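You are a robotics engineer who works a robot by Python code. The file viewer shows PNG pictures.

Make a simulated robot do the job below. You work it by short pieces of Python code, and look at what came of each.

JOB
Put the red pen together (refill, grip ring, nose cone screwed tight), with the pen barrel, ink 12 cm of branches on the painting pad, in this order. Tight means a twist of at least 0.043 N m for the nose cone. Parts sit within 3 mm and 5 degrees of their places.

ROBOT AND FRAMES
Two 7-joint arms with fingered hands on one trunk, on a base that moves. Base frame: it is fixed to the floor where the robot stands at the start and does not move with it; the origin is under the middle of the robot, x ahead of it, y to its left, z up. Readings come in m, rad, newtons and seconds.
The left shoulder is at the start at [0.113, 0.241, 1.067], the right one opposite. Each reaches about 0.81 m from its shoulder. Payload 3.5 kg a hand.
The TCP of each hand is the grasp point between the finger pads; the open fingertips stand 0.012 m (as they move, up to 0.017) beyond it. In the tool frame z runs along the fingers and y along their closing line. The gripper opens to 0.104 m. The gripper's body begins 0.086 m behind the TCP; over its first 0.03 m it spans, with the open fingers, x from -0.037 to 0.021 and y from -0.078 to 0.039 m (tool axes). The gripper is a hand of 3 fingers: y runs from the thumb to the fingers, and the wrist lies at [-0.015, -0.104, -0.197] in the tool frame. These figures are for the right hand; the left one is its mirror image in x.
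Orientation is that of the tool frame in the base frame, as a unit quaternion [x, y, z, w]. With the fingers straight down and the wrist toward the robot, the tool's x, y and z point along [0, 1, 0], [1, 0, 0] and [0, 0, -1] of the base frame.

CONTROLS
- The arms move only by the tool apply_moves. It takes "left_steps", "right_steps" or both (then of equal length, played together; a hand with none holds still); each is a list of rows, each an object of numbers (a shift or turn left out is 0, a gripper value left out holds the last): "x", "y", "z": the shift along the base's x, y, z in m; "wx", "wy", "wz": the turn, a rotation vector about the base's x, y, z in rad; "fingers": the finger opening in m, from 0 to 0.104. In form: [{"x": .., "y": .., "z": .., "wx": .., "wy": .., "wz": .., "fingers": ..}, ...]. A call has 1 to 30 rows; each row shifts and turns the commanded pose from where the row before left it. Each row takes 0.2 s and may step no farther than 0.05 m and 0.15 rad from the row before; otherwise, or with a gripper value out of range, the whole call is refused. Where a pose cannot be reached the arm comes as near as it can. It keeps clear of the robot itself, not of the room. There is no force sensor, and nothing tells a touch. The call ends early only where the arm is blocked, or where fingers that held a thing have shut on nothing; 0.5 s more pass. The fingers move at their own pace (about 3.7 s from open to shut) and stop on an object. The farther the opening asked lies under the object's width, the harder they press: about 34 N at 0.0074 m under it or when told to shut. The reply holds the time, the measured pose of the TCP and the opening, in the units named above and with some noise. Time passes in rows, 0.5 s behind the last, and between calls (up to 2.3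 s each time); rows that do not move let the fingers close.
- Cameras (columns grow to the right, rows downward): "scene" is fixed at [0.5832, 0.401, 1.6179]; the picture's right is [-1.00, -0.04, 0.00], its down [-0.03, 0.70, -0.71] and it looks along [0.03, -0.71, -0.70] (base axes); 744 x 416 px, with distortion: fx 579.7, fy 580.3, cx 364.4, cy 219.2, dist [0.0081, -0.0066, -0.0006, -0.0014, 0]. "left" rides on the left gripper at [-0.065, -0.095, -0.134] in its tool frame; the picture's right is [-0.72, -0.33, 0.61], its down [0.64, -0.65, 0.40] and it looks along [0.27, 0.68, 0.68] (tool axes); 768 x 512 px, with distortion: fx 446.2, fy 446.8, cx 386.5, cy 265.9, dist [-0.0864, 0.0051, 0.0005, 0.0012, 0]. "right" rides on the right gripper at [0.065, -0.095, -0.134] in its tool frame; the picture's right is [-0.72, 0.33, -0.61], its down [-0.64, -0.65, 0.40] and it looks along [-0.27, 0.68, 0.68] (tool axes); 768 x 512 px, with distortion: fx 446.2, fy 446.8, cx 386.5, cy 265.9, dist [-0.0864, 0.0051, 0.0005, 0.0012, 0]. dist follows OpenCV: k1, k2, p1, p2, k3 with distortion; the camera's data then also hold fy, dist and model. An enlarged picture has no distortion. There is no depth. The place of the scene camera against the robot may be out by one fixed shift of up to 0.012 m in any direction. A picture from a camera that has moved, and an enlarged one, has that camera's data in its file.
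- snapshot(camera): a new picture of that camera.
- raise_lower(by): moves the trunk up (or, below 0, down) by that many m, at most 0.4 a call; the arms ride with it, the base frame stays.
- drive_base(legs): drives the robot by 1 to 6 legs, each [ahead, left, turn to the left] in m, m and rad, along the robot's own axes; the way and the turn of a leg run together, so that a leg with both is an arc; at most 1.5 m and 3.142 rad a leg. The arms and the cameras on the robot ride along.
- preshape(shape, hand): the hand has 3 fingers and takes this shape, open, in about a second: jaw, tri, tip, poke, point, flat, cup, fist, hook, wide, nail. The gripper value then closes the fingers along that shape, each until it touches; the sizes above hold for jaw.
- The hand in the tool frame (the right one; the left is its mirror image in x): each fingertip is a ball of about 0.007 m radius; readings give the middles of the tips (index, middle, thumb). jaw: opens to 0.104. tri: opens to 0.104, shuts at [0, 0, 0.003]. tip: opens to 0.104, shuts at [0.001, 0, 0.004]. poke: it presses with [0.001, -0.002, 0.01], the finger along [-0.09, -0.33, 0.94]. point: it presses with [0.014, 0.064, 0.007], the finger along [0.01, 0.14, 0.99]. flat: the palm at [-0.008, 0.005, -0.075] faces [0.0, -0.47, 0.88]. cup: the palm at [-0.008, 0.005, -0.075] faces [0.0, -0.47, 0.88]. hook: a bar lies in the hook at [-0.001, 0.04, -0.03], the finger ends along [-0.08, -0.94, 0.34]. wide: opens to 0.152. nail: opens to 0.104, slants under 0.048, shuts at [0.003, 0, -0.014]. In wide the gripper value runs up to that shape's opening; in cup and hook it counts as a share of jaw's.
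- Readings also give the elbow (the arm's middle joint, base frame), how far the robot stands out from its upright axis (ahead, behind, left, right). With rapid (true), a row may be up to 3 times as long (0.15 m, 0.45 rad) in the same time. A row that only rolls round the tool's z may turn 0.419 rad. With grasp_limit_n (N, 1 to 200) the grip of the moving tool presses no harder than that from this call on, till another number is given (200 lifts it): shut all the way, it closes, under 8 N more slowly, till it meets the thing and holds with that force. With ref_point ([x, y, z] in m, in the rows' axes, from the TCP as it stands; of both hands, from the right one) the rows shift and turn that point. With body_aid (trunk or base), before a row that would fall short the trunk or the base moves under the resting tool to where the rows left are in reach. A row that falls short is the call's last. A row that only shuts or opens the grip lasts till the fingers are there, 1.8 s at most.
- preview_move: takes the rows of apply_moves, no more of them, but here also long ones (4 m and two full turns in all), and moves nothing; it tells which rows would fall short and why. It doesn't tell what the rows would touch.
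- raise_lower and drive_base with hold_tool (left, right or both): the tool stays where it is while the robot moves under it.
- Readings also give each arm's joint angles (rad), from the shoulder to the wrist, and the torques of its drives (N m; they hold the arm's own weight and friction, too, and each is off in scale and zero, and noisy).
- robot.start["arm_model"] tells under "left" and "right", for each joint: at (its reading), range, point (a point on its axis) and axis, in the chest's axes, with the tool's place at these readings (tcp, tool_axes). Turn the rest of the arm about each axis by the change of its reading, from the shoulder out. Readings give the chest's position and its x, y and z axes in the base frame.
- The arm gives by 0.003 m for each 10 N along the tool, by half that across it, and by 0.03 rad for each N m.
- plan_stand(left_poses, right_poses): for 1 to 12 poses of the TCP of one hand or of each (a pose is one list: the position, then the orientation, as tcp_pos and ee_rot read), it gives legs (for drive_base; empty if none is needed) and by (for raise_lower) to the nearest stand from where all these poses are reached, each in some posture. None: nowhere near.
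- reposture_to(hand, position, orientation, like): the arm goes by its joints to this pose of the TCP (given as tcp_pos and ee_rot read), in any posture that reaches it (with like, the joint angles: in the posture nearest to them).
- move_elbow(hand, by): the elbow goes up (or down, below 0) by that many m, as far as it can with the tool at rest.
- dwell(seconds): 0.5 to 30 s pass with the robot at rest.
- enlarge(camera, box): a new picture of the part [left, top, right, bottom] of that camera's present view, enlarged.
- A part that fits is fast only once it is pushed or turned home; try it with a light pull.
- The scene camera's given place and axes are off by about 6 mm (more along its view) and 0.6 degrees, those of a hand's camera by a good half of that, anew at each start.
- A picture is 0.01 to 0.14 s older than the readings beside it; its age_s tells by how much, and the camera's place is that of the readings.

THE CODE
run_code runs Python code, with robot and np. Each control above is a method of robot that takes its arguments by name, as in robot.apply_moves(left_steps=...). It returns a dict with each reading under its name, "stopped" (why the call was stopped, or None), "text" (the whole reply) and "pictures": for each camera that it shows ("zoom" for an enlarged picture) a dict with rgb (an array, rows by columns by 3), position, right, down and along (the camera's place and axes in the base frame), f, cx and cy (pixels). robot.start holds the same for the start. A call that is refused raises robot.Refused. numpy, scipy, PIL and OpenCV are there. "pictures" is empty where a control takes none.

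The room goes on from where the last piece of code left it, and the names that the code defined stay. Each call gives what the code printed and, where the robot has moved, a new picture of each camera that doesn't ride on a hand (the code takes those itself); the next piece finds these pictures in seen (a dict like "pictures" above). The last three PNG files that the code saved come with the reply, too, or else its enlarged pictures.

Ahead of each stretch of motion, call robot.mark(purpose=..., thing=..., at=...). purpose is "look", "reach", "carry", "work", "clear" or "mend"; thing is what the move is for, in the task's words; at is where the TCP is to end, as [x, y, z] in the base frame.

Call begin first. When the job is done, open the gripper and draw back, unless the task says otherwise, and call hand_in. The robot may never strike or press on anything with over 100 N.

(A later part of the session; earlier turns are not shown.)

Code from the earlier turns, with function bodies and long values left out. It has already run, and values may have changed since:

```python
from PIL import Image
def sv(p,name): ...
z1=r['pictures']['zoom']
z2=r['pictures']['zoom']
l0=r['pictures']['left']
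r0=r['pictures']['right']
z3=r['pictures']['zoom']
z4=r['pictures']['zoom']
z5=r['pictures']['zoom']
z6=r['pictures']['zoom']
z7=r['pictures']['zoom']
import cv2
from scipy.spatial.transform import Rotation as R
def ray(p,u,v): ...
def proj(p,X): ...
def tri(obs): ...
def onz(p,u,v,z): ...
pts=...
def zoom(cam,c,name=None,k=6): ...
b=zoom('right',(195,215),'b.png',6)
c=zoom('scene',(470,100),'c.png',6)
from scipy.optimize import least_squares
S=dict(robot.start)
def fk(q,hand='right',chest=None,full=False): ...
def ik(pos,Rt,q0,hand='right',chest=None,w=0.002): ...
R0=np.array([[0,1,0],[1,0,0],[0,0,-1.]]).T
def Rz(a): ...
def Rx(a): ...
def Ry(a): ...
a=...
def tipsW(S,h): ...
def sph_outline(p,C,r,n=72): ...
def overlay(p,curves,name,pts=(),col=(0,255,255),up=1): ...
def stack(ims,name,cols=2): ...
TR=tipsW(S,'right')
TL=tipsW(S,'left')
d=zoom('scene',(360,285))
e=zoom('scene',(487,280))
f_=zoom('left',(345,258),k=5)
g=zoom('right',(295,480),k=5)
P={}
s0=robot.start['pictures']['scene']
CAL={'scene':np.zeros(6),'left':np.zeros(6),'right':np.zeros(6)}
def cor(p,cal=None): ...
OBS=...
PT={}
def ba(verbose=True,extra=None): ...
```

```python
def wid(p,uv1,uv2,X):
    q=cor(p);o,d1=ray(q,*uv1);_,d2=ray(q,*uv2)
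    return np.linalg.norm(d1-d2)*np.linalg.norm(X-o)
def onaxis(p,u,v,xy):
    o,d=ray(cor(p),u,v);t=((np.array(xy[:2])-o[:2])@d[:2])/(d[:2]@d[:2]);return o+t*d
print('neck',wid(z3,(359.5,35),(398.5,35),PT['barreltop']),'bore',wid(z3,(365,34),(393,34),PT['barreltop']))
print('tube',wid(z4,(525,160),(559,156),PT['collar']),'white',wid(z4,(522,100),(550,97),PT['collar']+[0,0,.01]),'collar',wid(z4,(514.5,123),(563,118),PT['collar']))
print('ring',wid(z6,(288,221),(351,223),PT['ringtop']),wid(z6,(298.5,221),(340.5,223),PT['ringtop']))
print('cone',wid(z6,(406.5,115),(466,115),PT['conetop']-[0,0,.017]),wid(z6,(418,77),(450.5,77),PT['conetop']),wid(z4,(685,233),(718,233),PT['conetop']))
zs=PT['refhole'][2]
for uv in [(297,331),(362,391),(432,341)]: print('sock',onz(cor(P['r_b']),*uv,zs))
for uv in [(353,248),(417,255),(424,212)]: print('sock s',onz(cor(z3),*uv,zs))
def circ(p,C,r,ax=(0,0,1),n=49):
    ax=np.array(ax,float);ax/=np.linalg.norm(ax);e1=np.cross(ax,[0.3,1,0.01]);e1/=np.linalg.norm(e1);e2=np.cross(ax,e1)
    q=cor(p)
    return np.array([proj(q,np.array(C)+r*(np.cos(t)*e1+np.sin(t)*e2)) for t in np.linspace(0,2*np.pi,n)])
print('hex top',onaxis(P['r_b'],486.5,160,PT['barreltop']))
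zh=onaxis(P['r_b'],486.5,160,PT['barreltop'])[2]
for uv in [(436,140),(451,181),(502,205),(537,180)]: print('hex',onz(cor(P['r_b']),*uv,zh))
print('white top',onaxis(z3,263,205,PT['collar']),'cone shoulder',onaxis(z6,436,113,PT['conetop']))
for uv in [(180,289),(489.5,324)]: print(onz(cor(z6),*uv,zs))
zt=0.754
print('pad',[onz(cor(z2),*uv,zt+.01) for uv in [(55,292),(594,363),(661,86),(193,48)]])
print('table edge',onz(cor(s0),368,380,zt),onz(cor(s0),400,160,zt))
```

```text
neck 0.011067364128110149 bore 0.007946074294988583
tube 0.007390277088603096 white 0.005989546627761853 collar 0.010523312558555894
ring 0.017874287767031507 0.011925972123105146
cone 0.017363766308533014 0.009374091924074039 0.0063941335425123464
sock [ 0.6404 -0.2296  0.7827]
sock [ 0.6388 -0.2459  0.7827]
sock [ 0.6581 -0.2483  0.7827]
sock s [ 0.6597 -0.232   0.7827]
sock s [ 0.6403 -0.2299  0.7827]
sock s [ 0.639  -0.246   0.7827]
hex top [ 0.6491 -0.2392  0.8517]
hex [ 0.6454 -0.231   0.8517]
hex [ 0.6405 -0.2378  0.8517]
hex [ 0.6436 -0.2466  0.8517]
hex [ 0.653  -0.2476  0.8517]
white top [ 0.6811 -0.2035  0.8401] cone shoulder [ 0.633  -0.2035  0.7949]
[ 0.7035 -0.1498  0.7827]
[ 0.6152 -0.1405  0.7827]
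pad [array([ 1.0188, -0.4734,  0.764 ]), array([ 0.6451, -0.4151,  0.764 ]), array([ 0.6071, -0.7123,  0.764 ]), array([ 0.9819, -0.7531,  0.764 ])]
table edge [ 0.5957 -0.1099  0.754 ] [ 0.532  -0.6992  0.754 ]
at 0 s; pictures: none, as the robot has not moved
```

```python
from scipy.interpolate import CubicSpline
from scipy.spatial.transform import Slerp
CMD={'p':np.array(S['right_tcp_pos'],float),'R':R0.copy(),'g':0.104}
LOG=[]
def upd(r,show=True):
    global S
    S=dict(S);S.update({k:v for k,v in r.items() if k!='pictures'})
    LOG.append((dict(S),CMD['p'].copy(),CMD['R'].copy()))
    Rm=R.from_quat(S['right_ee_rot']).as_matrix()
    if show:
        print('t',S['clock'],'stopped',r['stopped'],'cmd',CMD['p'],'err mm',(np.array(S['right_tcp_pos'])-CMD['p'])*1e3,'rot err',R.from_matrix(Rm@CMD['R'].T).as_rotvec())
        print('  open',S['right_opening'],S['right_fingertips'],'\n  q',S['right_joint angles'],'tau',S['right_joint torques'])
def rows_for(poses):
    p,Rm=CMD['p'].copy(),CMD['R'].copy();rows=[]
    for pp,RR,g in poses:
        dp=np.array(pp)-p;w=R.from_matrix(RR@Rm.T).as_rotvec()
        row={k:float(v) for k,v in zip(('x','y','z','wx','wy','wz'),np.r_[dp,w])}
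        if g is not None: row['fingers']=float(g)
        rows.append(row);p,Rm=np.array(pp),RR
    return rows
def play(poses,show=True,**kw):
    rows=rows_for(poses)
    r=robot.apply_moves(right_steps=rows,**kw)
    CMD['p'],CMD['R']=np.array(poses[-1][0],float),poses[-1][1]
    for _,_,g in poses:
        if g is not None: CMD['g']=g
    upd(r,show)
    if r['stopped']: print(r['text'])
    return r
def ease(n):
    t=np.arange(1,n+1)/n; return 0.5-0.5*np.cos(np.pi*t)
def bez(ctrl,t):
    c=np.array(ctrl,float)
    while len(c)>1: c=c[:-1]*(1-t)+c[1:]*t
    return c[0]
def curve(ctrl,n,R1=None,g=None,p0=None,Rs=None,rspan=(0,1)):
    p0=CMD['p'] if p0 is None else p0;Rs=CMD['R'] if Rs is None else Rs
    R1=Rs if R1 is None else R1
    w=R.from_matrix(R1@Rs.T).as_rotvec()
    return [(bez([p0]+list(ctrl),t),R.from_rotvec(w*np.clip((t-rspan[0])/(rspan[1]-rspan[0]),0,1)).as_matrix()@Rs,g) for t in ease(n)]
tgt=np.array([0.681,-0.2046,0.880])
robot.mark(purpose='reach',thing='refill',at=[0.681,-0.2046,0.833])
r=robot.preshape(shape='tip',hand='right');upd(r);print(r['text'])
ps=curve([[0.62,-0.22,1.06],[0.681,-0.2046,0.98],tgt],16,g=0.024)
print(robot.preview_move(right_steps=rows_for(ps))['text'])
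r=play(ps);print(r['text'],r['pictures'].keys())
p=robot.snapshot(camera='right')['pictures']['right'];p['cam']='right';P['r1']=p;sv(p,'a.png')
```

```text
t 0.9 stopped None cmd [ 0.4433 -0.3537  1.1076] err mm [0. 0. 0.] rot err [0.     0.     0.0028]
  open 0.1032 [[0.0015, 0.0572, 0.0033], [-0.0085, -0.003, -0.042], [0.0002, -0.0583, 0.002]] 
  q [1.798, 1.18, -0.553, 2.039, 1.511, -2.011, 0.717] tau [5.43, 0.8, 3.52, -0.8, -0.17, 0.48, 0.05]
clock: 0.9
left_tcp_pos: [0.5415, 0.0524, 1.2049]
left_ee_rot: [0.708, 0.706, 0.0, 0.0]
left_opening: 0.1038
left_shape: jaw
left_fingertips: [[-0.0067, 0.0575, 0.0025], [0.0106, 0.0587, 0.0035], [-0.0003, -0.0583, 0.0013]]
left_joint angles: [2.304, 0.171, -1.019, 1.293, 1.234, -2.011, 0.998]
left_joint torques: [12.67, 1.39, 3.71, -0.87, -0.36, 0.45, 0.07]
left_elbow: [0.3705, 0.2703, 1.2181]
right_tcp_pos: [0.4433, -0.3537, 1.1076]
right_ee_rot: [0.706, 0.708, 0.0, 0.0]
right_opening: 0.1032
right_shape: tip
right_fingertips: [[0.0015, 0.0572, 0.0033], [-0.0085, -0.003, -0.042], [0.0002, -0.0583, 0.002]]
right_joint angles: [1.798, 1.18, -0.553, 2.039, 1.511, -2.011, 0.717]
right_joint torques: [5.43, 0.8, 3.52, -0.8, -0.17, 0.48, 0.05]
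right_elbow: [0.2432, -0.5108, 1.0846]
trunk travel left (down, up): [-0.166, 0.588]
robot x, y, heading: [-0.0013, -0.0035, 0.002]
stands out: [0.618, 0.24, 0.343, 0.589]
chest position: [0.093, 0.0005, 1.0724]
chest axes: [[0.9659, 0.0, -0.2589], [0.0, 1.0, 0.0], [0.2589, 0.0, 0.9659]]
every row is in reach
right fingertips at the last pose, as now bent (base frame): [[0.739, -0.204, 0.878], [0.677, -0.214, 0.923], [0.622, -0.205, 0.879]]
t 4.5 stopped None cmd [ 0.681  -0.2046  0.88  ] err mm [ 0.9 -0.3  1.3] rot err [0.     0.     0.0028]
  open 0.0222 [[-0.0001, 0.0192, 0.0041], [-0.0086, -0.0046, -0.0476], [-0.0005, -0.0199, 0.0028]] 
  q [1.609, 0.628, -1.189, 1.491, 0.906, -1.344, 0.803] tau [10.94, 0.77, 5.59, 1.61, -0.21, 0.47, 0.11]
clock: 4.5
left_tcp_pos: [0.5415, 0.0525, 1.2049]
left_ee_rot: [0.708, 0.706, 0.0, 0.0]
left_opening: 0.1038
left_shape: jaw
left_fingertips: [[-0.0067, 0.0575, 0.0025], [0.0106, 0.0587, 0.0035], [-0.0003, -0.0583, 0.0013]]
left_joint angles: [2.302, 0.171, -1.019, 1.293, 1.234, -2.009, 0.998]
left_joint torques: [12.71, 1.41, 3.54, -0.92, -0.4, 0.36, 0.08]
left_elbow: [0.3705, 0.2703, 1.2181]
right_tcp_pos: [0.6819, -0.2049, 0.8813]
right_ee_rot: [0.706, 0.708, 0.0, 0.0]
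right_opening: 0.0222
right_shape: tip
right_fingertips: [[-0.0001, 0.0192, 0.0041], [-0.0086, -0.0046, -0.0476], [-0.0005, -0.0199, 0.0028]]
right_joint angles: [1.609, 0.628, -1.189, 1.491, 0.906, -1.344, 0.803]
right_joint torques: [10.94, 0.77, 5.59, 1.61, -0.21, 0.47, 0.11]
right_elbow: [0.366, -0.3954, 1.0202]
right joints allow a turn about the tool's z of: [1.571, -1.396]
trunk travel left (down, up): [-0.166, 0.588]
robot x, y, heading: [-0.0013, -0.0035, 0.002]
stands out: [0.726, 0.24, 0.343, 0.471]
chest position: [0.0929, 0.0005, 1.0727]
chest axes: [[0.966, 0.0, -0.2585], [0.0, 1.0, 0.0], [0.2585, 0.0, 0.966]] dict_keys([])
at 5 s; pictures: scene, a.png
```

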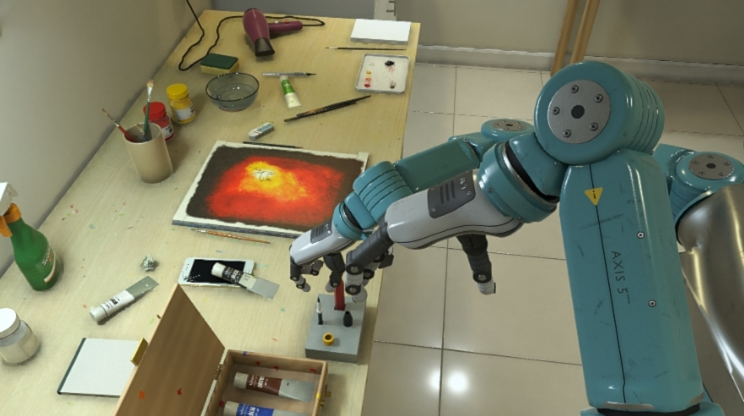

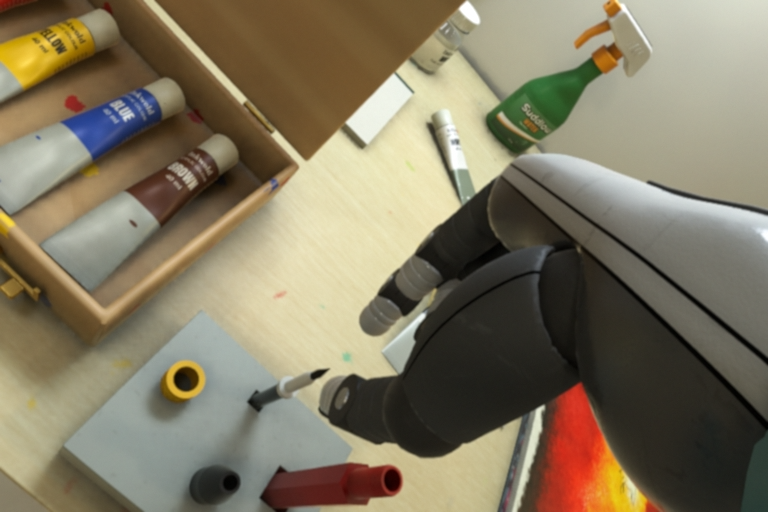

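```python
def snap(cam,name=None):
    p=robot.snapshot(camera=cam)['pictures'][cam];p['cam']=cam
    if name: sv(p,name)
    return p
def zat(cam,X,k=6,name=None):
    p=snap(cam) if cam!='scene' else s0
    return zoom(cam,proj(cor(p),X),name,k)
P['r1a']=zoom('right',(320,360),k=4);P['r1b']=zoom('right',(330,470),k=4);P['r1c']=zoom('right',(160,410),k=2.3)
P['s1']=zoom('scene',(320,290))
T1=tipsW(S,'right')
ims=[]
for k in ('r1a','r1b','r1c','s1'):
    q=cor(P[k]);ims.append(overlay(P[k],[sph_outline(q,t,.007) for t in T1],None,[proj(q,PT[n]) for n in PT]))
stack(ims,'a.png')
print({k:v for k,v in P['r1'].items() if k!='rgb'})
print({k:v for k,v in P['r1a'].items() if k not in('rgb','r')})
```

```text
{'position': array([ 0.5852, -0.1393,  1.0147]), 'right': array([ 0.3273, -0.7188,  0.6133]), 'down': array([-0.651, -0.642, -0.405]), 'along': array([ 0.6849, -0.2668, -0.6781]), 'f': 446.2, 'cx': 386.5, 'cy': 265.9, 'fy': 446.8, 'dist': array([-0.0864,  0.0051,  0.0005,  0.0012,  0.    ]), 'model': 'radial', 'age_s': 0.033, 'cam': 'right'}
{'position': array([ 0.5852, -0.1393,  1.0147]), 'right': array([ 0.3273, -0.7188,  0.6133]), 'down': array([-0.651, -0.642, -0.405]), 'along': array([ 0.6849, -0.2668, -0.6781]), 'f': 1737.0, 'cx': 650.1, 'cy': -117.2, 'age_s': 0.033, 'cam': 'right'}
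at 5 s; pictures: a.png
```

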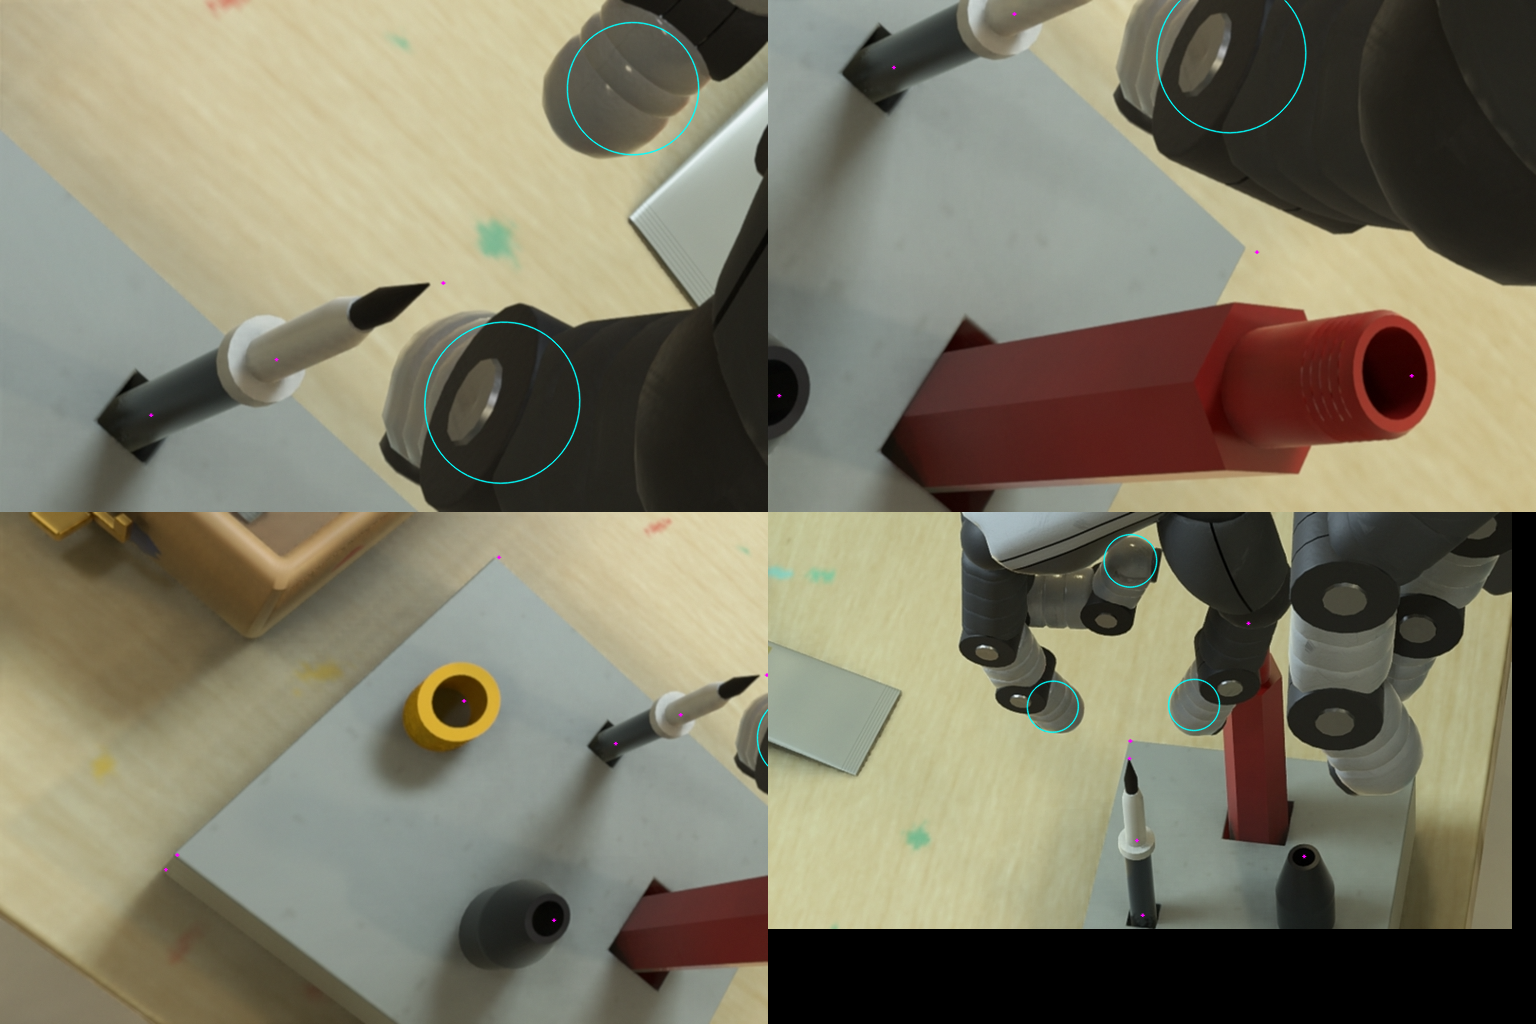

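```python
print(fk(S['right_joint angles'])[0],S['right_tcp_pos'], R.from_matrix(fk(S['right_joint angles'])[1]@R0.T).as_rotvec())
# stations: hand pose from readings + small correction
ST={}
def station(n,Sx=None):
    Sx=Sx or S
    ST[n]={'p':np.array(Sx['right_tcp_pos']),'R':R.from_quat(Sx['right_ee_rot']).as_matrix(),'tips':np.array(Sx['right_fingertips']),'d':np.zeros(6)}
station(0,robot.start);station(1)
Rc0=np.array([r0['right'],r0['down'],r0['along']]).T
U,_,Vt=np.linalg.svd(Rc0);Rc0=U@Vt
MNT_R=ST[0]['R'].T@Rc0;MNT_p=ST[0]['R'].T@(r0['position']-ST[0]['p'])
for p_ in (r0,z5,P['r_f'],P['r_b'],P['r_t']): p_['st']=0
for k in ('r1','r1a','r1b','r1c'): P[k]['st']=1
def hp(n,dd=None):
    s=ST[n];d=s['d'] if dd is None or n not in dd else dd[n]
    return s['p']+d[:3],R.from_rotvec(d[3:]).as_matrix()@s['R']
def cor(p,cal=None,dd=None):
    x=(cal or CAL)[p['cam']];q=dict(p)
    if p['cam']=='right' and 'st' in p:
        tp,tR=hp(p['st'],dd);Rc=tR@MNT_R;pc=tp+tR@MNT_p
    else:
        Rc=np.array([p['right'],p['down'],p['along']]).T;pc=np.array(p['position'])
    q['position']=pc+Rc@x[:3]
    q['right'],q['down'],q['along']=(Rc@R.from_rotvec(x[3:]).as_matrix()).T
    return q
def tipw(n,dd=None):
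    tp,tR=hp(n,dd);return tp+ST[n]['tips']@tR.T
OBS=[o for o in OBS if isinstance(o[3],str)]
OBS+=[(P['r_f'],243,250,(0,0),.0004),(P['r_f'],360,368,(0,1),.0003),(P['l_f'],480,215,TL[0],.001),(P['l_f'],364,331,TL[1],.001),
(P['s_r'],151,351,(0,0),.0005),(P['s_r'],603,339,(0,2),.0005),(P['s_lf'],369,265,TL[1],.001),(P['s_lt'],367,245,TL[2],.001)]
OBS+=[(P['r1a'],431,283.5,'tip',.0003),(P['r1a'],266,357,'collar',.0004),(P['r1b'],1245.5-768,247,'c_farright',.0002),(P['r1b'],1395-768,373,'barreltop',.0002),
(P['r1c'],495,559-512,'c_farleft',.0003),(P['r1c'],173,855-512,'c_nearleft',.0003),(P['r1c'],459,701-512,'ringtop',.0002),(P['r1c'],547.5,918-512,'conetop',.0002),
(P['r1a'],607,93,(1,0),.0003),(P['s1'],1056-768,707-512,(1,0),.0004),(P['s1'],1197-768,707-512,(1,2),.0004)]
# table specks
OBS+=[(P['r1a'],494,238,'g1',.0004),(z3,49,247,'g1',.0004),(z5,681,208,'g1',.0004),(P['r1c'],657,527-512,'rd',.0004),(z4,290,118,'rd',.0004),(z1,125,302,'rd',.0005)]
def ba(verbose=True,extra=None):
    names=sorted({o[3] for o in OBS if isinstance(o[3],str)})
    sts=sorted({o[0]['st'] for o in OBS if 'st' in o[0] and o[0]['cam']=='right'}|{o[3][0] for o in OBS if isinstance(o[3],tuple)})
    X0=[PT[n] if n in PT else tri([(cor(o[0]),o[1],o[2]) for o in OBS if isinstance(o[3],str) and o[3]==n])[0] for n in names]
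    x0=np.r_[CAL['scene'],CAL['left'],CAL['right'],np.ravel([ST[n]['d'] for n in sts]),np.ravel(X0)]
    k0=18+6*len(sts)
    sg=np.r_[[.008,.008,.012],[.008]*3,[.003]*3,[.005]*3,[.003]*3,[.005]*3,([.0005]*3+[.002]*3)*len(sts)]
    def f(x):
        cal={'scene':x[:6],'left':x[6:12],'right':x[12:18]};X=dict(zip(names,x[k0:].reshape(-1,3)));dd=dict(zip(sts,x[18:k0].reshape(-1,6)))
        res=[];cache={}
        for p,u,v,n,s in OBS:
            if id(p) not in cache: cache[id(p)]=cor(p,cal,dd)
            q=cache[id(p)];W=X[n] if isinstance(n,str) else (tipw(n[0],dd)[n[1]] if isinstance(n,tuple) else n)
            dep=(W-q['position'])@q['along']
            res+=list((proj(q,W)-[u,v])*dep/q['f']/s)
        res+=list(x[:k0]/sg)
        for grp in (('c_farleft','c_nearleft','c_farright','refhole','c_nearright'),('g1','rd','c_nearleft_b')):
            zs=[X[k][2] for k in grp if k in X]
            res+=list((np.array(zs)-np.mean(zs))/.0002)
        res+=list((X['c_nearleft']-X['c_nearleft_b'])[:2]/.0003)
        if extra: res+=list(extra(X))
        return np.array(res)
    s=least_squares(f,x0,x_scale=1e-3,loss='soft_l1',f_scale=2,max_nfev=25)
    x=s.x;CAL.update({'scene':x[:6],'left':x[6:12],'right':x[12:18]});PT.update(dict(zip(names,x[k0:].reshape(-1,3))))
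    for n,d in zip(sts,x[18:k0].reshape(-1,6)): ST[n]['d']=d
    C=np.linalg.inv(s.jac.T@s.jac);sd=np.sqrt(np.diag(C))
    if verbose:
        print('cost',s.cost,len(s.fun)-len(x))
        for i,k in enumerate(('scene','left','right')): print(k,CAL[k],sd[6*i:6*i+6])
        for n in sts: print('st',n,ST[n]['d'])
        for i,n in enumerate(names): print(n,PT[n],sd[k0+3*i:k0+3+3*i])
        for i,o in enumerate(OBS):
            rr=s.fun[2*i:2*i+2]
            if np.abs(rr).max()>2: print('res',i,o[0]['cam'],o[3],rr)
ba()
print(tipw(1))
```

```text
[ 0.6813 -0.2035  0.8808] [0.6819, -0.2049, 0.8813] [0.0003 0.0005 0.0013]
cost 21.477904765262046 81
scene [-0.0013 -0.0079 -0.0014  0.0058  0.0027  0.0103] [0.0016 0.0016 0.0017 0.0018 0.0018 0.0018]
left [ 0.0023  0.0004  0.0023 -0.0008 -0.0002  0.0019] [0.001  0.0009 0.0014 0.0024 0.0025 0.0018]
right [ 0.0014  0.0006  0.0042  0.0017  0.0065 -0.0009] [0.0005 0.0005 0.0006 0.0022 0.0022 0.0023]
st 0 [ 0.0001 -0.      0.0001 -0.0004  0.      0.0004]
st 1 [-0.0001  0.0002 -0.     -0.     -0.0007 -0.0006]
barreltop [ 0.6499 -0.24    0.8734] [0.0006 0.0006 0.0008]
c_farleft [ 0.7049 -0.1511  0.7818] [0.0007 0.0006 0.001 ]
c_farright [ 0.6919 -0.2693  0.7819] [0.0007 0.0007 0.0009]
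c_nearleft [ 0.6165 -0.1413  0.7819] [0.0006 0.0006 0.0009]
c_nearleft_b [ 0.6168 -0.1414  0.7532] [0.0007 0.0006 0.0011]
collar [ 0.6822 -0.2044  0.8182] [0.0006 0.0006 0.0009]
conetop [ 0.6341 -0.2043  0.8121] [0.0006 0.0006 0.0009]
g1 [ 0.7583 -0.2526  0.7532] [0.0009 0.0008 0.0011]
rd [ 0.7639 -0.1866  0.7532] [0.0009 0.0007 0.0011]
refhole [ 0.6826 -0.2042  0.7819] [0.0007 0.0007 0.001 ]
ringtop [ 0.6653 -0.1652  0.7953] [0.0006 0.0006 0.001 ]
tip [ 0.682  -0.2045  0.8561] [0.0006 0.0006 0.0008]
res 29 right (0, 0) [-0.213   3.9042]
[[ 0.701  -0.2048  0.8772]
 [ 0.6772 -0.2133  0.9289]
 [ 0.6619 -0.2053  0.8785]]
at 5 s; pictures: none, as the robot has not moved
```

```python
r=play(curve([CMD['p']+[0.0007,0.0004,-0.0448]],6,g=0.014))
station(2)
def hz(X,k=5,st=None):
    st=max(ST) if st is None else st
    q=dict(r0);q['st']=st
    p=zoom('right',proj(cor(q),X),None,k);p['st']=st;return p
def sz(X,k=6): return zoom('scene',proj(cor(s0),X),None,k)
def lz(X,k=5): return zoom('left',proj(cor(l0),X),None,k)
X=np.array([0.6823,-0.2044,0.833])
P['r2']=hz(X,4);P['s2']=sz(X);P['l2']=lz(X,6)
def show(keys,name='a.png',tips=True,ptsW=(),curves=None,cols=2):
    ims=[]
    for k in keys:
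        p=P[k] if isinstance(k,str) else k
        q=cor(p);cv=[sph_outline(q,t,.007) for t in tipw(max(ST))] if tips else []
        if curves: cv+=curves(p)
        ims.append(overlay(p,cv,None,[proj(q,w) for w in ptsW]))
    stack(ims,name,min(cols,len(ims)))
show(['r2','s2','l2'],ptsW=list(PT.values()));print(tipw(2))
```

```text
t 6.0 stopped None cmd [ 0.6817 -0.2042  0.8352] err mm [-0.7 -1.   1.1] rot err [-0.0028  0.      0.0028]
  open 0.0131 [[-0.0004, 0.0135, 0.004], [-0.0086, -0.0046, -0.0476], [-0.0003, -0.0154, 0.0033]] 
  q [1.525, 0.628, -1.208, 1.484, 0.843, -1.269, 0.826] tau [10.63, 1.04, 5.61, 2.16, -0.22, 0.52, 0.11]
[[ 0.6945 -0.2056  0.8323]
 [ 0.6764 -0.2137  0.8839]
 [ 0.6656 -0.2056  0.833 ]]
at 6 s; pictures: scene, a.png
```

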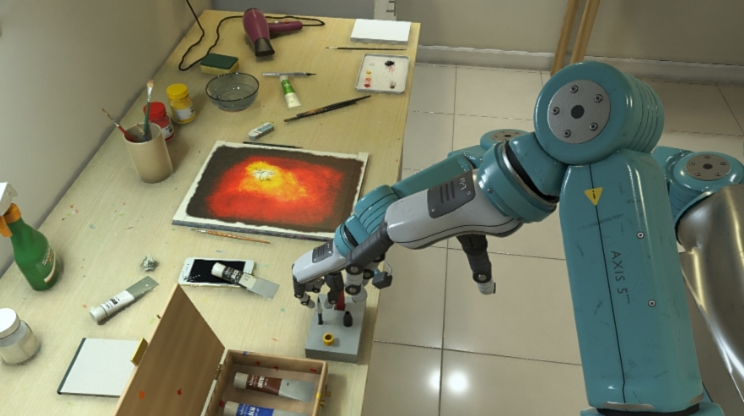

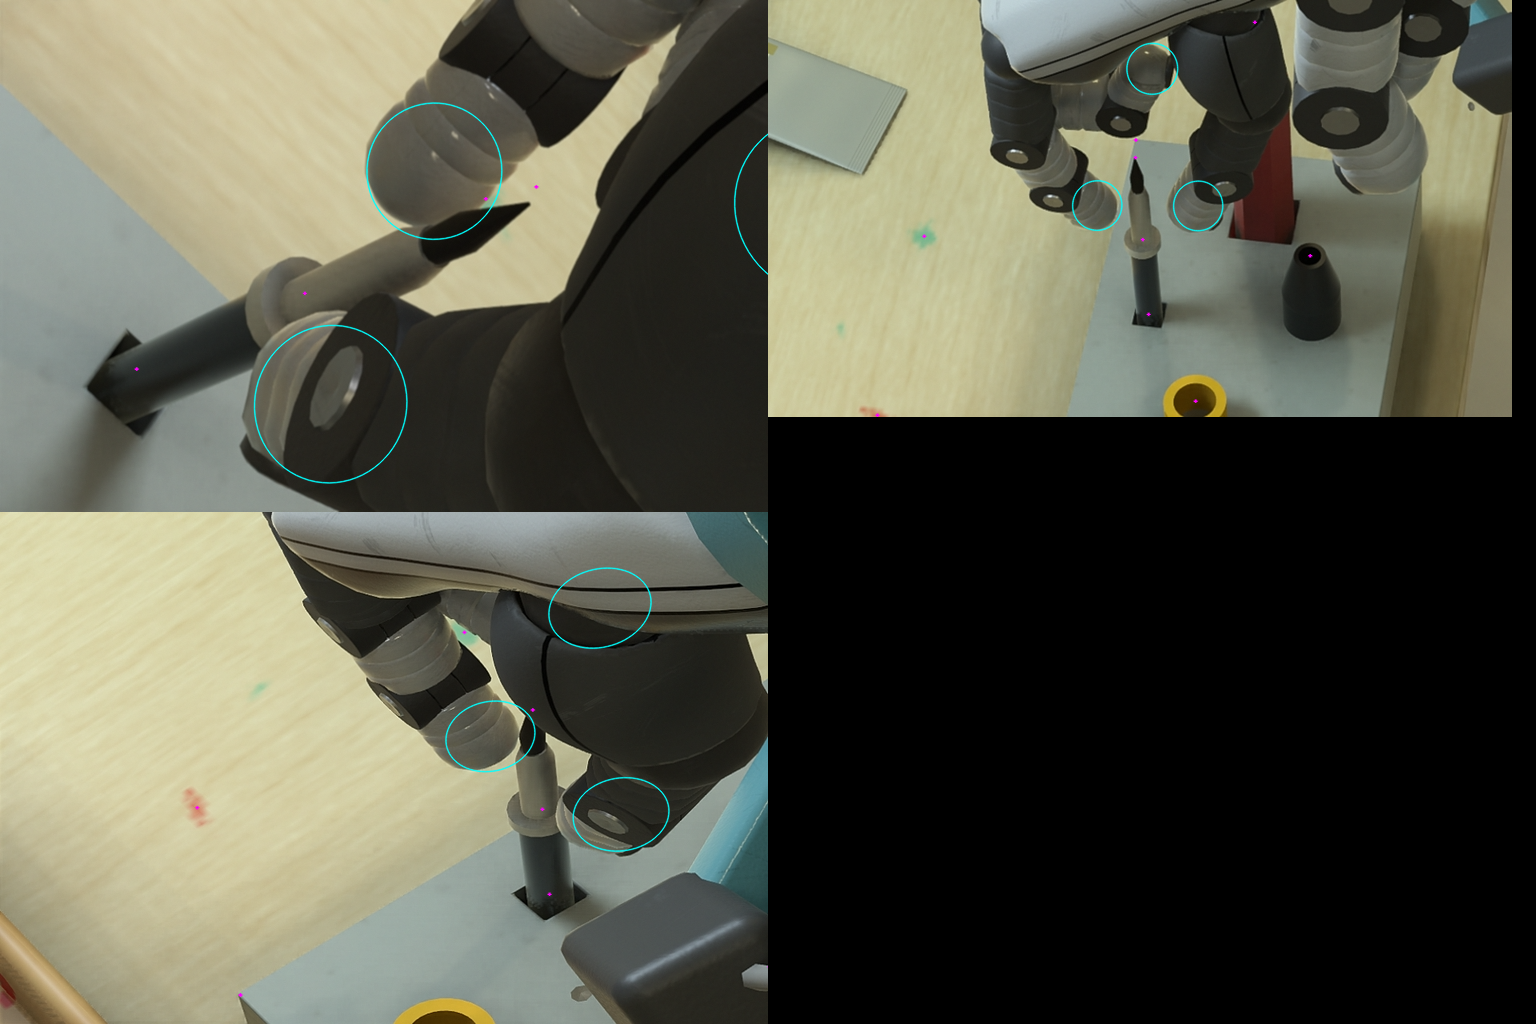

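```python
def station(n=None):
    n=max(ST)+1 if n is None else n
    ST[n]={'p':CMD['p'].copy(),'R':CMD['R'].copy(),'tips':np.array(S['right_fingertips']),'d':np.zeros(6),'S':dict(S)}
    return n
ST[0]['R']=R0.copy();ST[1]['p']=LOG[1][1];ST[1]['R']=R0.copy();ST[2]['p']=LOG[2][1];ST[2]['R']=R0.copy()
OBS[29]=(P['r_f'],243,250,(0,0),.001)
OBS+=[(P['r2'],530,203,'tip',.0002),(P['r2'],297,308,'collar',.0004),(P['r2'],430,162,(2,0),.0004),(P['s2'],1094-768,207,(2,0),.0004),(P['s2'],1195-768,207,(2,2),.0004),
(P['l2'],475,735-512,(2,0),.0005),
(P['r2'],85,386,'h1',.0002),(P['r1a'],95,420,'h1',.0002),(P['l2'],545,920-512,'h1',.0002),(z5,464,204,'h1',.0003),(z3,287,338,'h1',.0003),
(P['r2'],127,329,'h2',.0002),(P['r1a'],136,369,'h2',.0002),(P['l2'],511,893-512,'h2',.0002),(z3,257,335,'h2',.0003)]
ba()
print(tipw(2),hp(2)[0],fk(S['right_joint angles'])[0],S['right_tcp_pos'])
for p_ in (r0,P['r1'],P['r2']):
    Rc=np.array([p_['right'],p_['down'],p_['along']]).T;Rt=Rc@MNT_R.T
    print(p_['position']-Rt@MNT_p,R.from_matrix(Rt@R0.T).as_rotvec())
```

```text
cost 104.98558499734673 105
scene [-0.0019 -0.0088 -0.0023  0.0041  0.0036  0.0091] [0.0016 0.0015 0.0016 0.0017 0.0017 0.0017]
left [ 0.0021  0.0003  0.0023 -0.0021  0.001   0.0034] [0.0009 0.0009 0.0014 0.0023 0.0023 0.0018]
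right [ 0.002   0.0008  0.0042  0.0018  0.0038 -0.0046] [0.0004 0.0005 0.0006 0.0021 0.002  0.0023]
st 0 [-0.      0.     -0.0001 -0.0002  0.0003  0.0006]
st 1 [ 0.0003  0.0002 -0.      0.0004 -0.0009 -0.0009]
st 2 [-0.0001 -0.0001  0.0002 -0.0009  0.0008  0.0003]
barreltop [ 0.6496 -0.2401  0.8721] [0.0005 0.0005 0.0006]
c_farleft [ 0.7044 -0.1511  0.78  ] [0.0006 0.0005 0.0008]
c_farright [ 0.6914 -0.2696  0.7801] [0.0005 0.0006 0.0008]
c_nearleft [ 0.6159 -0.1413  0.7801] [0.0005 0.0005 0.0008]
c_nearleft_b [ 0.6161 -0.1414  0.7512] [0.0005 0.0005 0.0009]
collar [ 0.6818 -0.2045  0.8165] [0.0005 0.0005 0.0008]
conetop [ 0.6335 -0.2044  0.8105] [0.0005 0.0005 0.0008]
g1 [ 0.758  -0.2527  0.7511] [0.0007 0.0006 0.0009]
h1 [ 0.6794 -0.2008  0.7767] [0.0009 0.0008 0.002 ]
h2 [ 0.6867 -0.2004  0.7806] [0.0006 0.0006 0.001 ]
rd [ 0.7635 -0.1867  0.7511] [0.0007 0.0006 0.0009]
refhole [ 0.6821 -0.2044  0.7801] [0.0005 0.0005 0.0008]
ringtop [ 0.6648 -0.1652  0.7935] [0.0005 0.0005 0.0008]
tip [ 0.6816 -0.2046  0.8544] [0.0005 0.0005 0.0007]
res 61 right h1 [2.2397 1.0467]
res 63 right h1 [-19.612  -15.7351]
res 64 scene h1 [-4.4718  3.9583]
[[ 0.6951 -0.2047  0.8314]
 [ 0.677  -0.2129  0.883 ]
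 [ 0.6662 -0.2046  0.8321]] [ 0.6816 -0.2043  0.8354] [ 0.6811 -0.2034  0.8356] [0.681, -0.2052, 0.8363]
[ 0.4433 -0.3537  1.1076] [-0.     -0.      0.0028]
[ 0.681  -0.2034  0.8794] [ 0.0016 -0.0003  0.0049]
[ 0.683  -0.2032  0.8357] [0.0003 0.0005 0.0034]
at 6 s; pictures: none, as the robot has not moved
```

```python
OBS[63]=(z5,444,181,'h1',.0003)
r=play([(CMD['p'],CMD['R'],0.0),(CMD['p'],CMD['R'],None)],grasp_limit_n=12)
station()
P['r3']=hz(X-[0,0,.01],4);P['s3']=sz(X);P['l3']=lz(X,6)
show(['r3','s3','l3'],ptsW=[PT[k] for k in ('tip','collar','h2')]);print(tipw(3))
```

```text
t 7.6 stopped None cmd [ 0.6817 -0.2042  0.8352] err mm [-0.8 -0.9  1.1] rot err [0.     0.     0.0028]
  open 0.0021 [[0.0008, 0.0063, 0.0035], [-0.009, -0.0027, -0.0549], [-0.0017, -0.0078, 0.0035]] 
  q [1.525, 0.628, -1.208, 1.484, 0.841, -1.269, 0.826] tau [10.84, 1.74, 5.58, 2.06, -0.18, 0.41, 0.07]
[[ 0.688  -0.2034  0.8317]
 [ 0.679  -0.2132  0.8901]
 [ 0.6739 -0.2059  0.8317]]
at 8 s; pictures: scene, a.png
```

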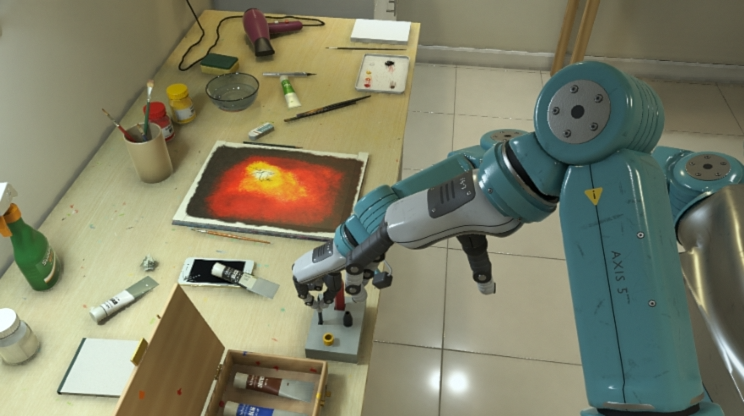

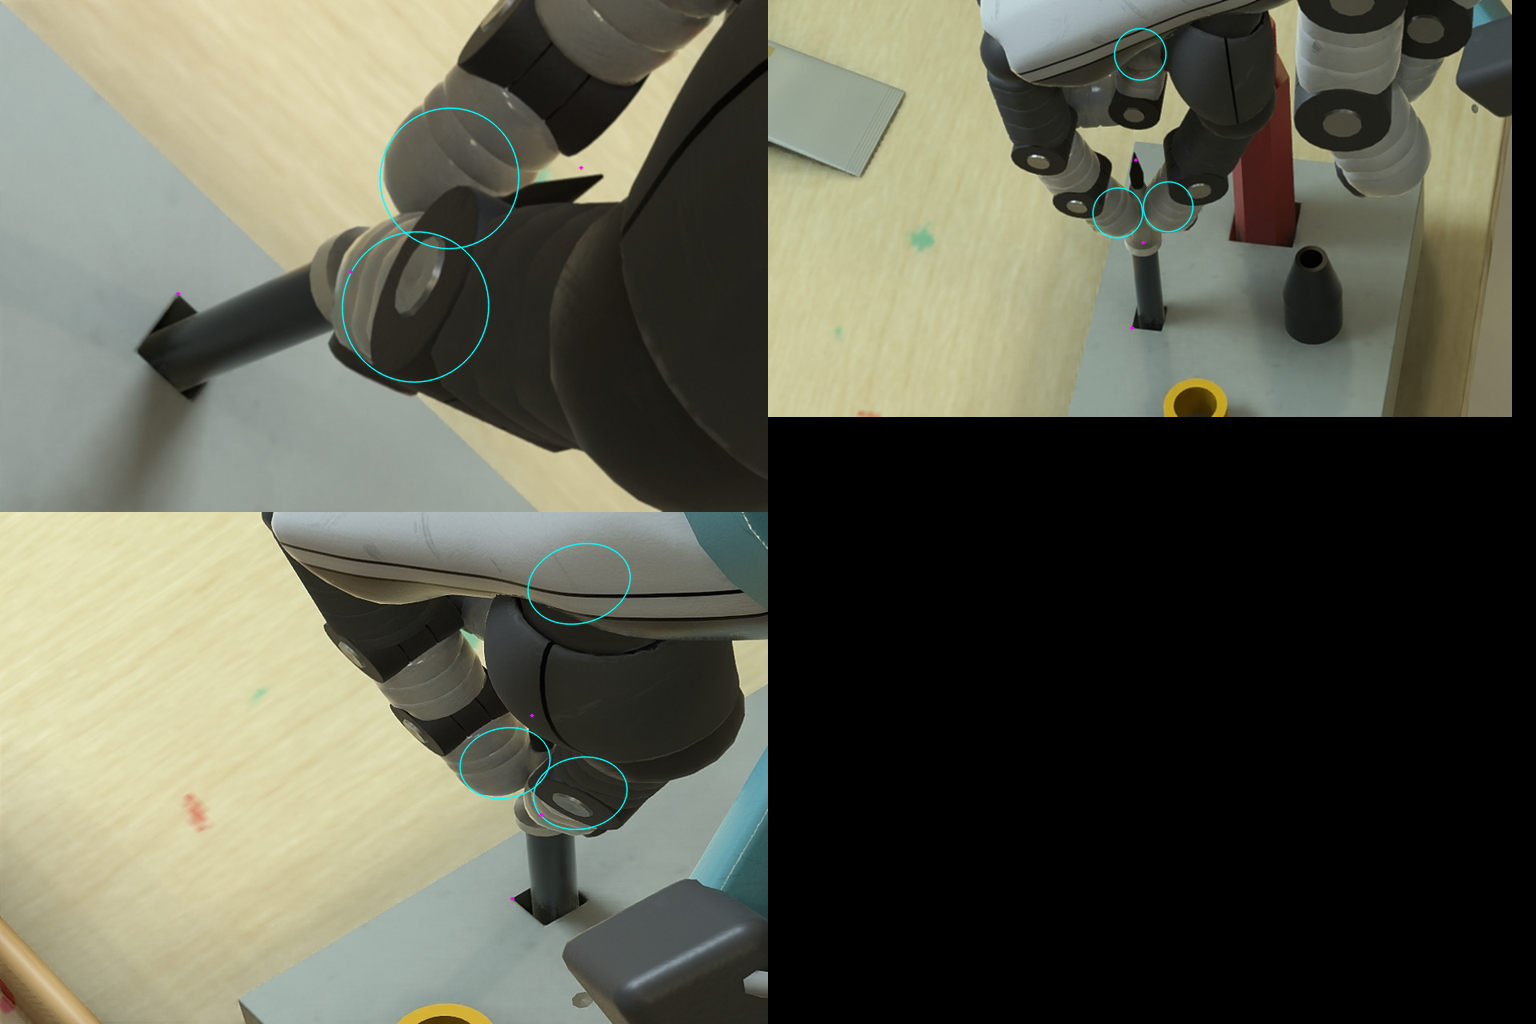

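```python
ba(False)
print(tri([(cor(P['r3']),603,175),(cor(P['s3']),1134-768,151)]),PT['tip'])
def crop(p,c,w,up):
    im=np.asarray(p['rgb']).astype(np.uint8);x0=int(max(c[0]-w[0]//2,0));y0=int(max(c[1]-w[1]//2,0))
    print('crop origin',x0,y0,'up',up)
    return cv2.resize(im[y0:y0+w[1],x0:x0+w[0]],None,fx=up,fy=up,interpolation=cv2.INTER_CUBIC)
def gam(im,g=0.7): return (255*(im/255.)**g).astype(np.uint8)
P['s3b']=sz(X);P['l3b']=lz(X,6);P['r3b']=hz(X-[0,0,.01],4)
stack([gam(crop(P['s3b'],(375,230),(200,230),4)),gam(crop(P['l3b'],(540,300),(200,230),4))],'a.png')
sv(P['r3b'],'b.png')
```

```text
(array([ 0.6821, -0.2068,  0.8552]), [0.00015402120019205774, 0.00015402120019190606]) [ 0.6817 -0.2047  0.8543]
crop origin 275 115 up 4
crop origin 440 185 up 4
at 8 s; pictures: a.png, b.png
```

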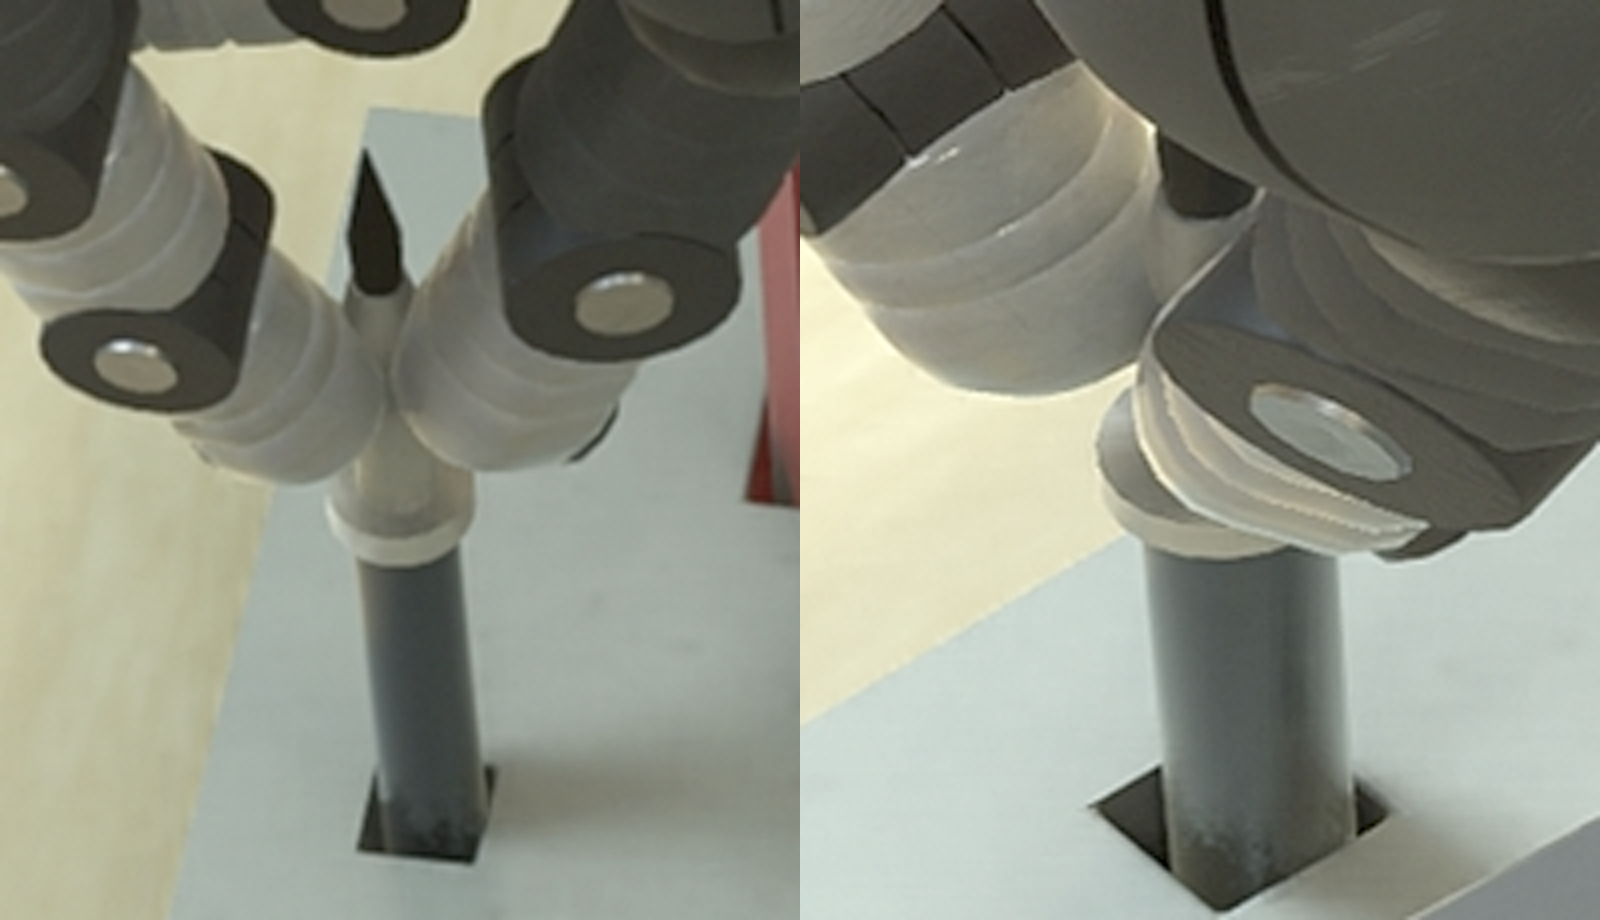

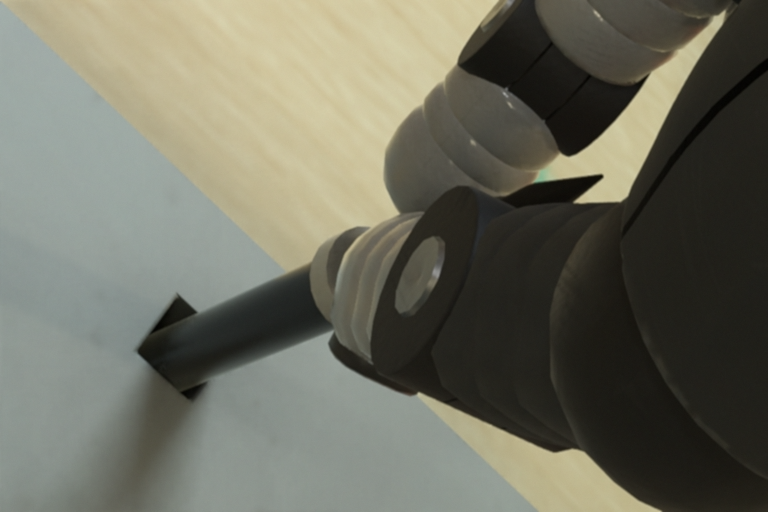

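```python
robot.mark(purpose='carry',thing='refill',at=[0.6496,-0.2395,0.893])
r=play(curve([CMD['p']+[0,0.0005,0.012]],3,g=0.0),grasp_limit_n=5)
station()
X=CMD['p']-[0,0,.01]
P['r4']=hz(X-[0,0,.01],3.5);P['s4']=sz(X);P['l4']=lz(X,6)
show(['r4','s4','l4'],tips=False,ptsW=[np.array([0.6821,-0.2063,0.8672])]);print(tipw(4))
```

```text
t 8.5 stopped None cmd [ 0.6817 -0.2037  0.8472] err mm [-0.6 -0.2  0.8] rot err [0.     0.     0.0028]
  open 0.001 [[0.0014, 0.0085, 0.0042], [-0.009, -0.0027, -0.0549], [-0.0002, -0.0082, 0.0032]] 
  q [1.545, 0.627, -1.197, 1.487, 0.855, -1.293, 0.819] tau [11.15, 1.04, 5.66, 1.67, -0.19, 0.38, 0.09]
[[ 0.6902 -0.2023  0.843 ]
 [ 0.679  -0.2127  0.9021]
 [ 0.6735 -0.2039  0.844 ]]
at 9 s; pictures: scene, a.png
```

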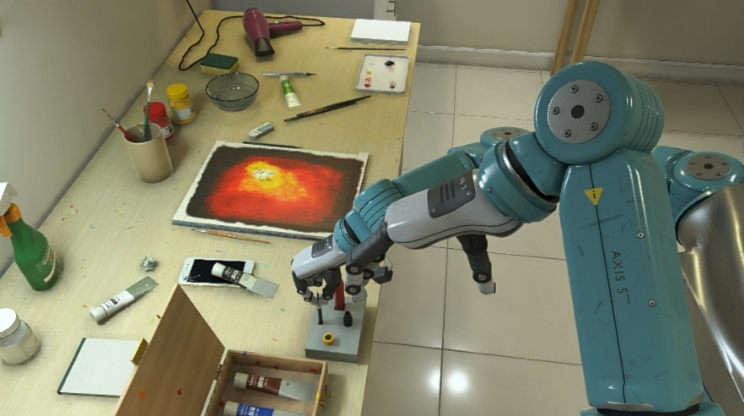

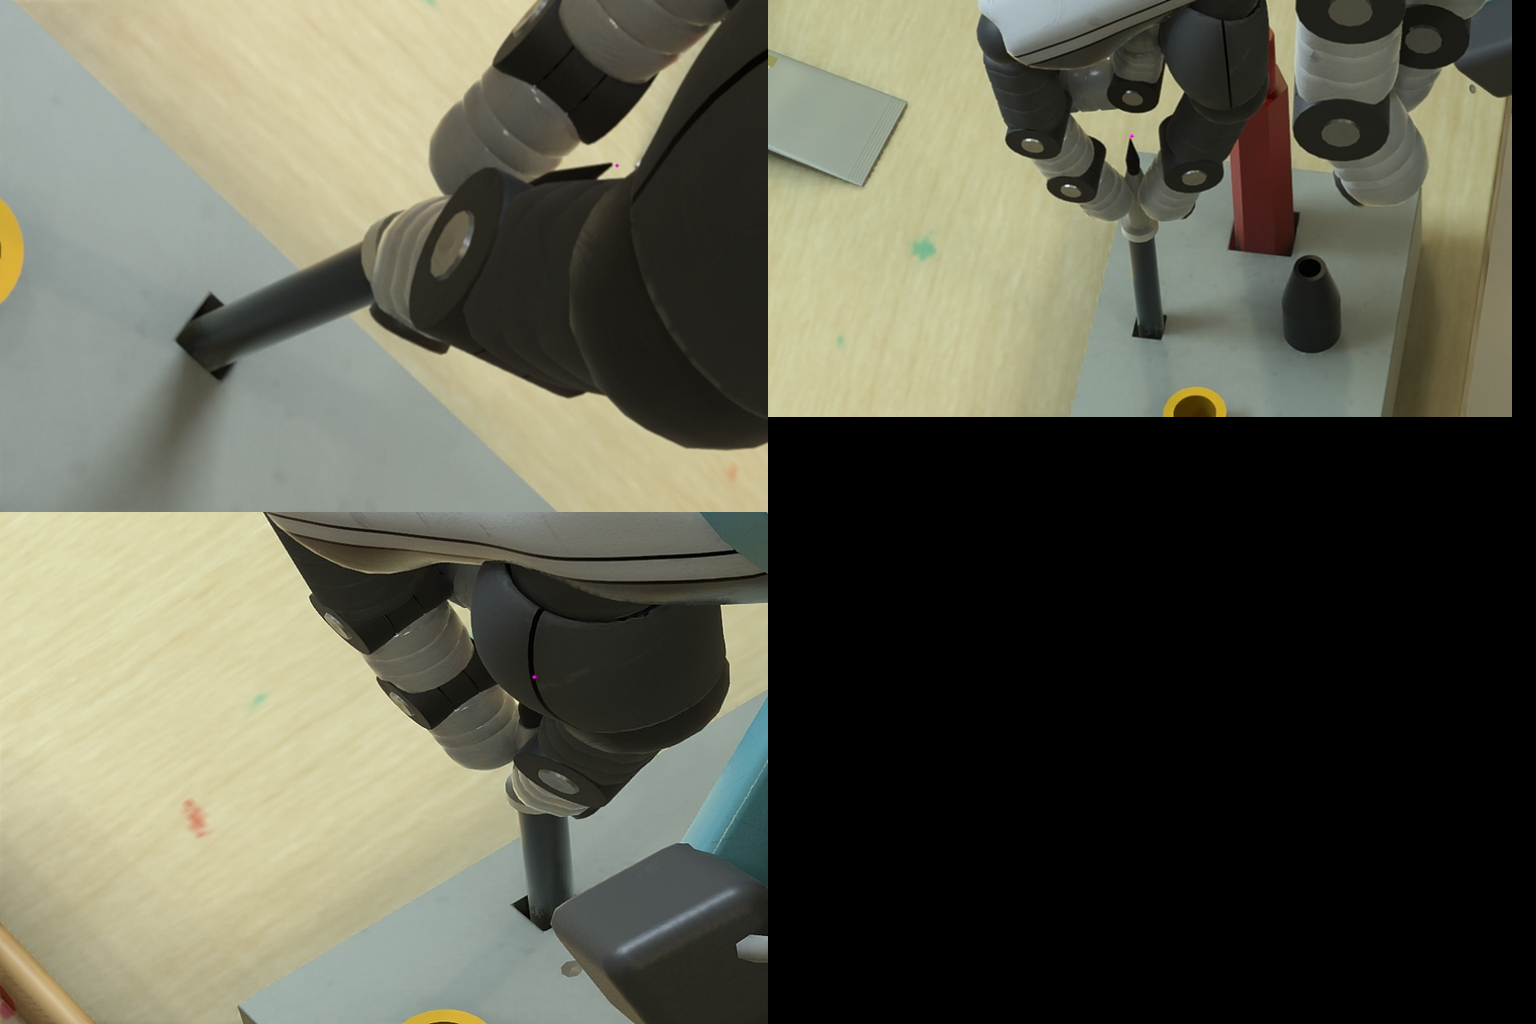

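```python
p0=CMD['p'].copy()
ps=[(p0+[0,0,dz],R0,None) for dz in (0.005,0.013,0.023)]
ctrl=[ps[-1][0],[p0[0],p0[1],0.93],[p0[0],p0[1],0.985],[0.66,-0.228,0.978],[0.6492,-0.2385,0.962]]
ts=np.sin(np.arange(1,13)/12*np.pi/2)*0.5+0.5*ease(12)
ps+=[(bez(ctrl,t),R0,None) for t in ts]
for pp,_,_ in ps: print(round(np.linalg.norm(pp[:2]-PT['barreltop'][:2]),4),round(pp[2]-0.084-0.872,4),end=' | ')
r=play(ps)
station()
X=PT['barreltop']+[0,0,.01]
P['r5']=hz(X,5);P['r5b']=hz(X+[0,0,0.06],2.5);P['s5']=sz(X+[0,0,.04]);P['l5']=lz(X+[0,0,0.02],4)
show(['r5','r5b','s5','l5'],tips=False,ptsW=[PT['barreltop']]);print(tipw(5))
```

```text
0.0486 -0.1038 | 0.0486 -0.0958 | 0.0486 -0.0858 | 0.0486 -0.0684 | 0.0481 -0.0485 | 0.0466 -0.0282 | 0.0434 -0.01 | 0.0381 0.0039 | 0.031 0.0124 | 0.0229 0.0156 | 0.0152 0.0149 | 0.0088 0.0122 | 0.0045 0.0091 | 0.0023 0.0068 | 0.0018 0.006 | t 11.7 stopped None cmd [ 0.6492 -0.2385  0.962 ] err mm [-0.2 -0.6  1.6] rot err [ 0.     -0.0028  0.0028]
  open 0.0009 [[0.0014, 0.0085, 0.0042], [-0.009, -0.0027, -0.0549], [-0.0002, -0.0082, 0.0032]] 
  q [1.731, 0.749, -1.114, 1.618, 1.044, -1.503, 0.761] tau [10.01, 1.22, 5.72, 1.24, -0.19, 0.48, 0.08]
[[ 0.6577 -0.2371  0.9578]
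 [ 0.6465 -0.2475  1.0169]
 [ 0.641  -0.2387  0.9588]]
at 12 s; pictures: scene, a.png
```

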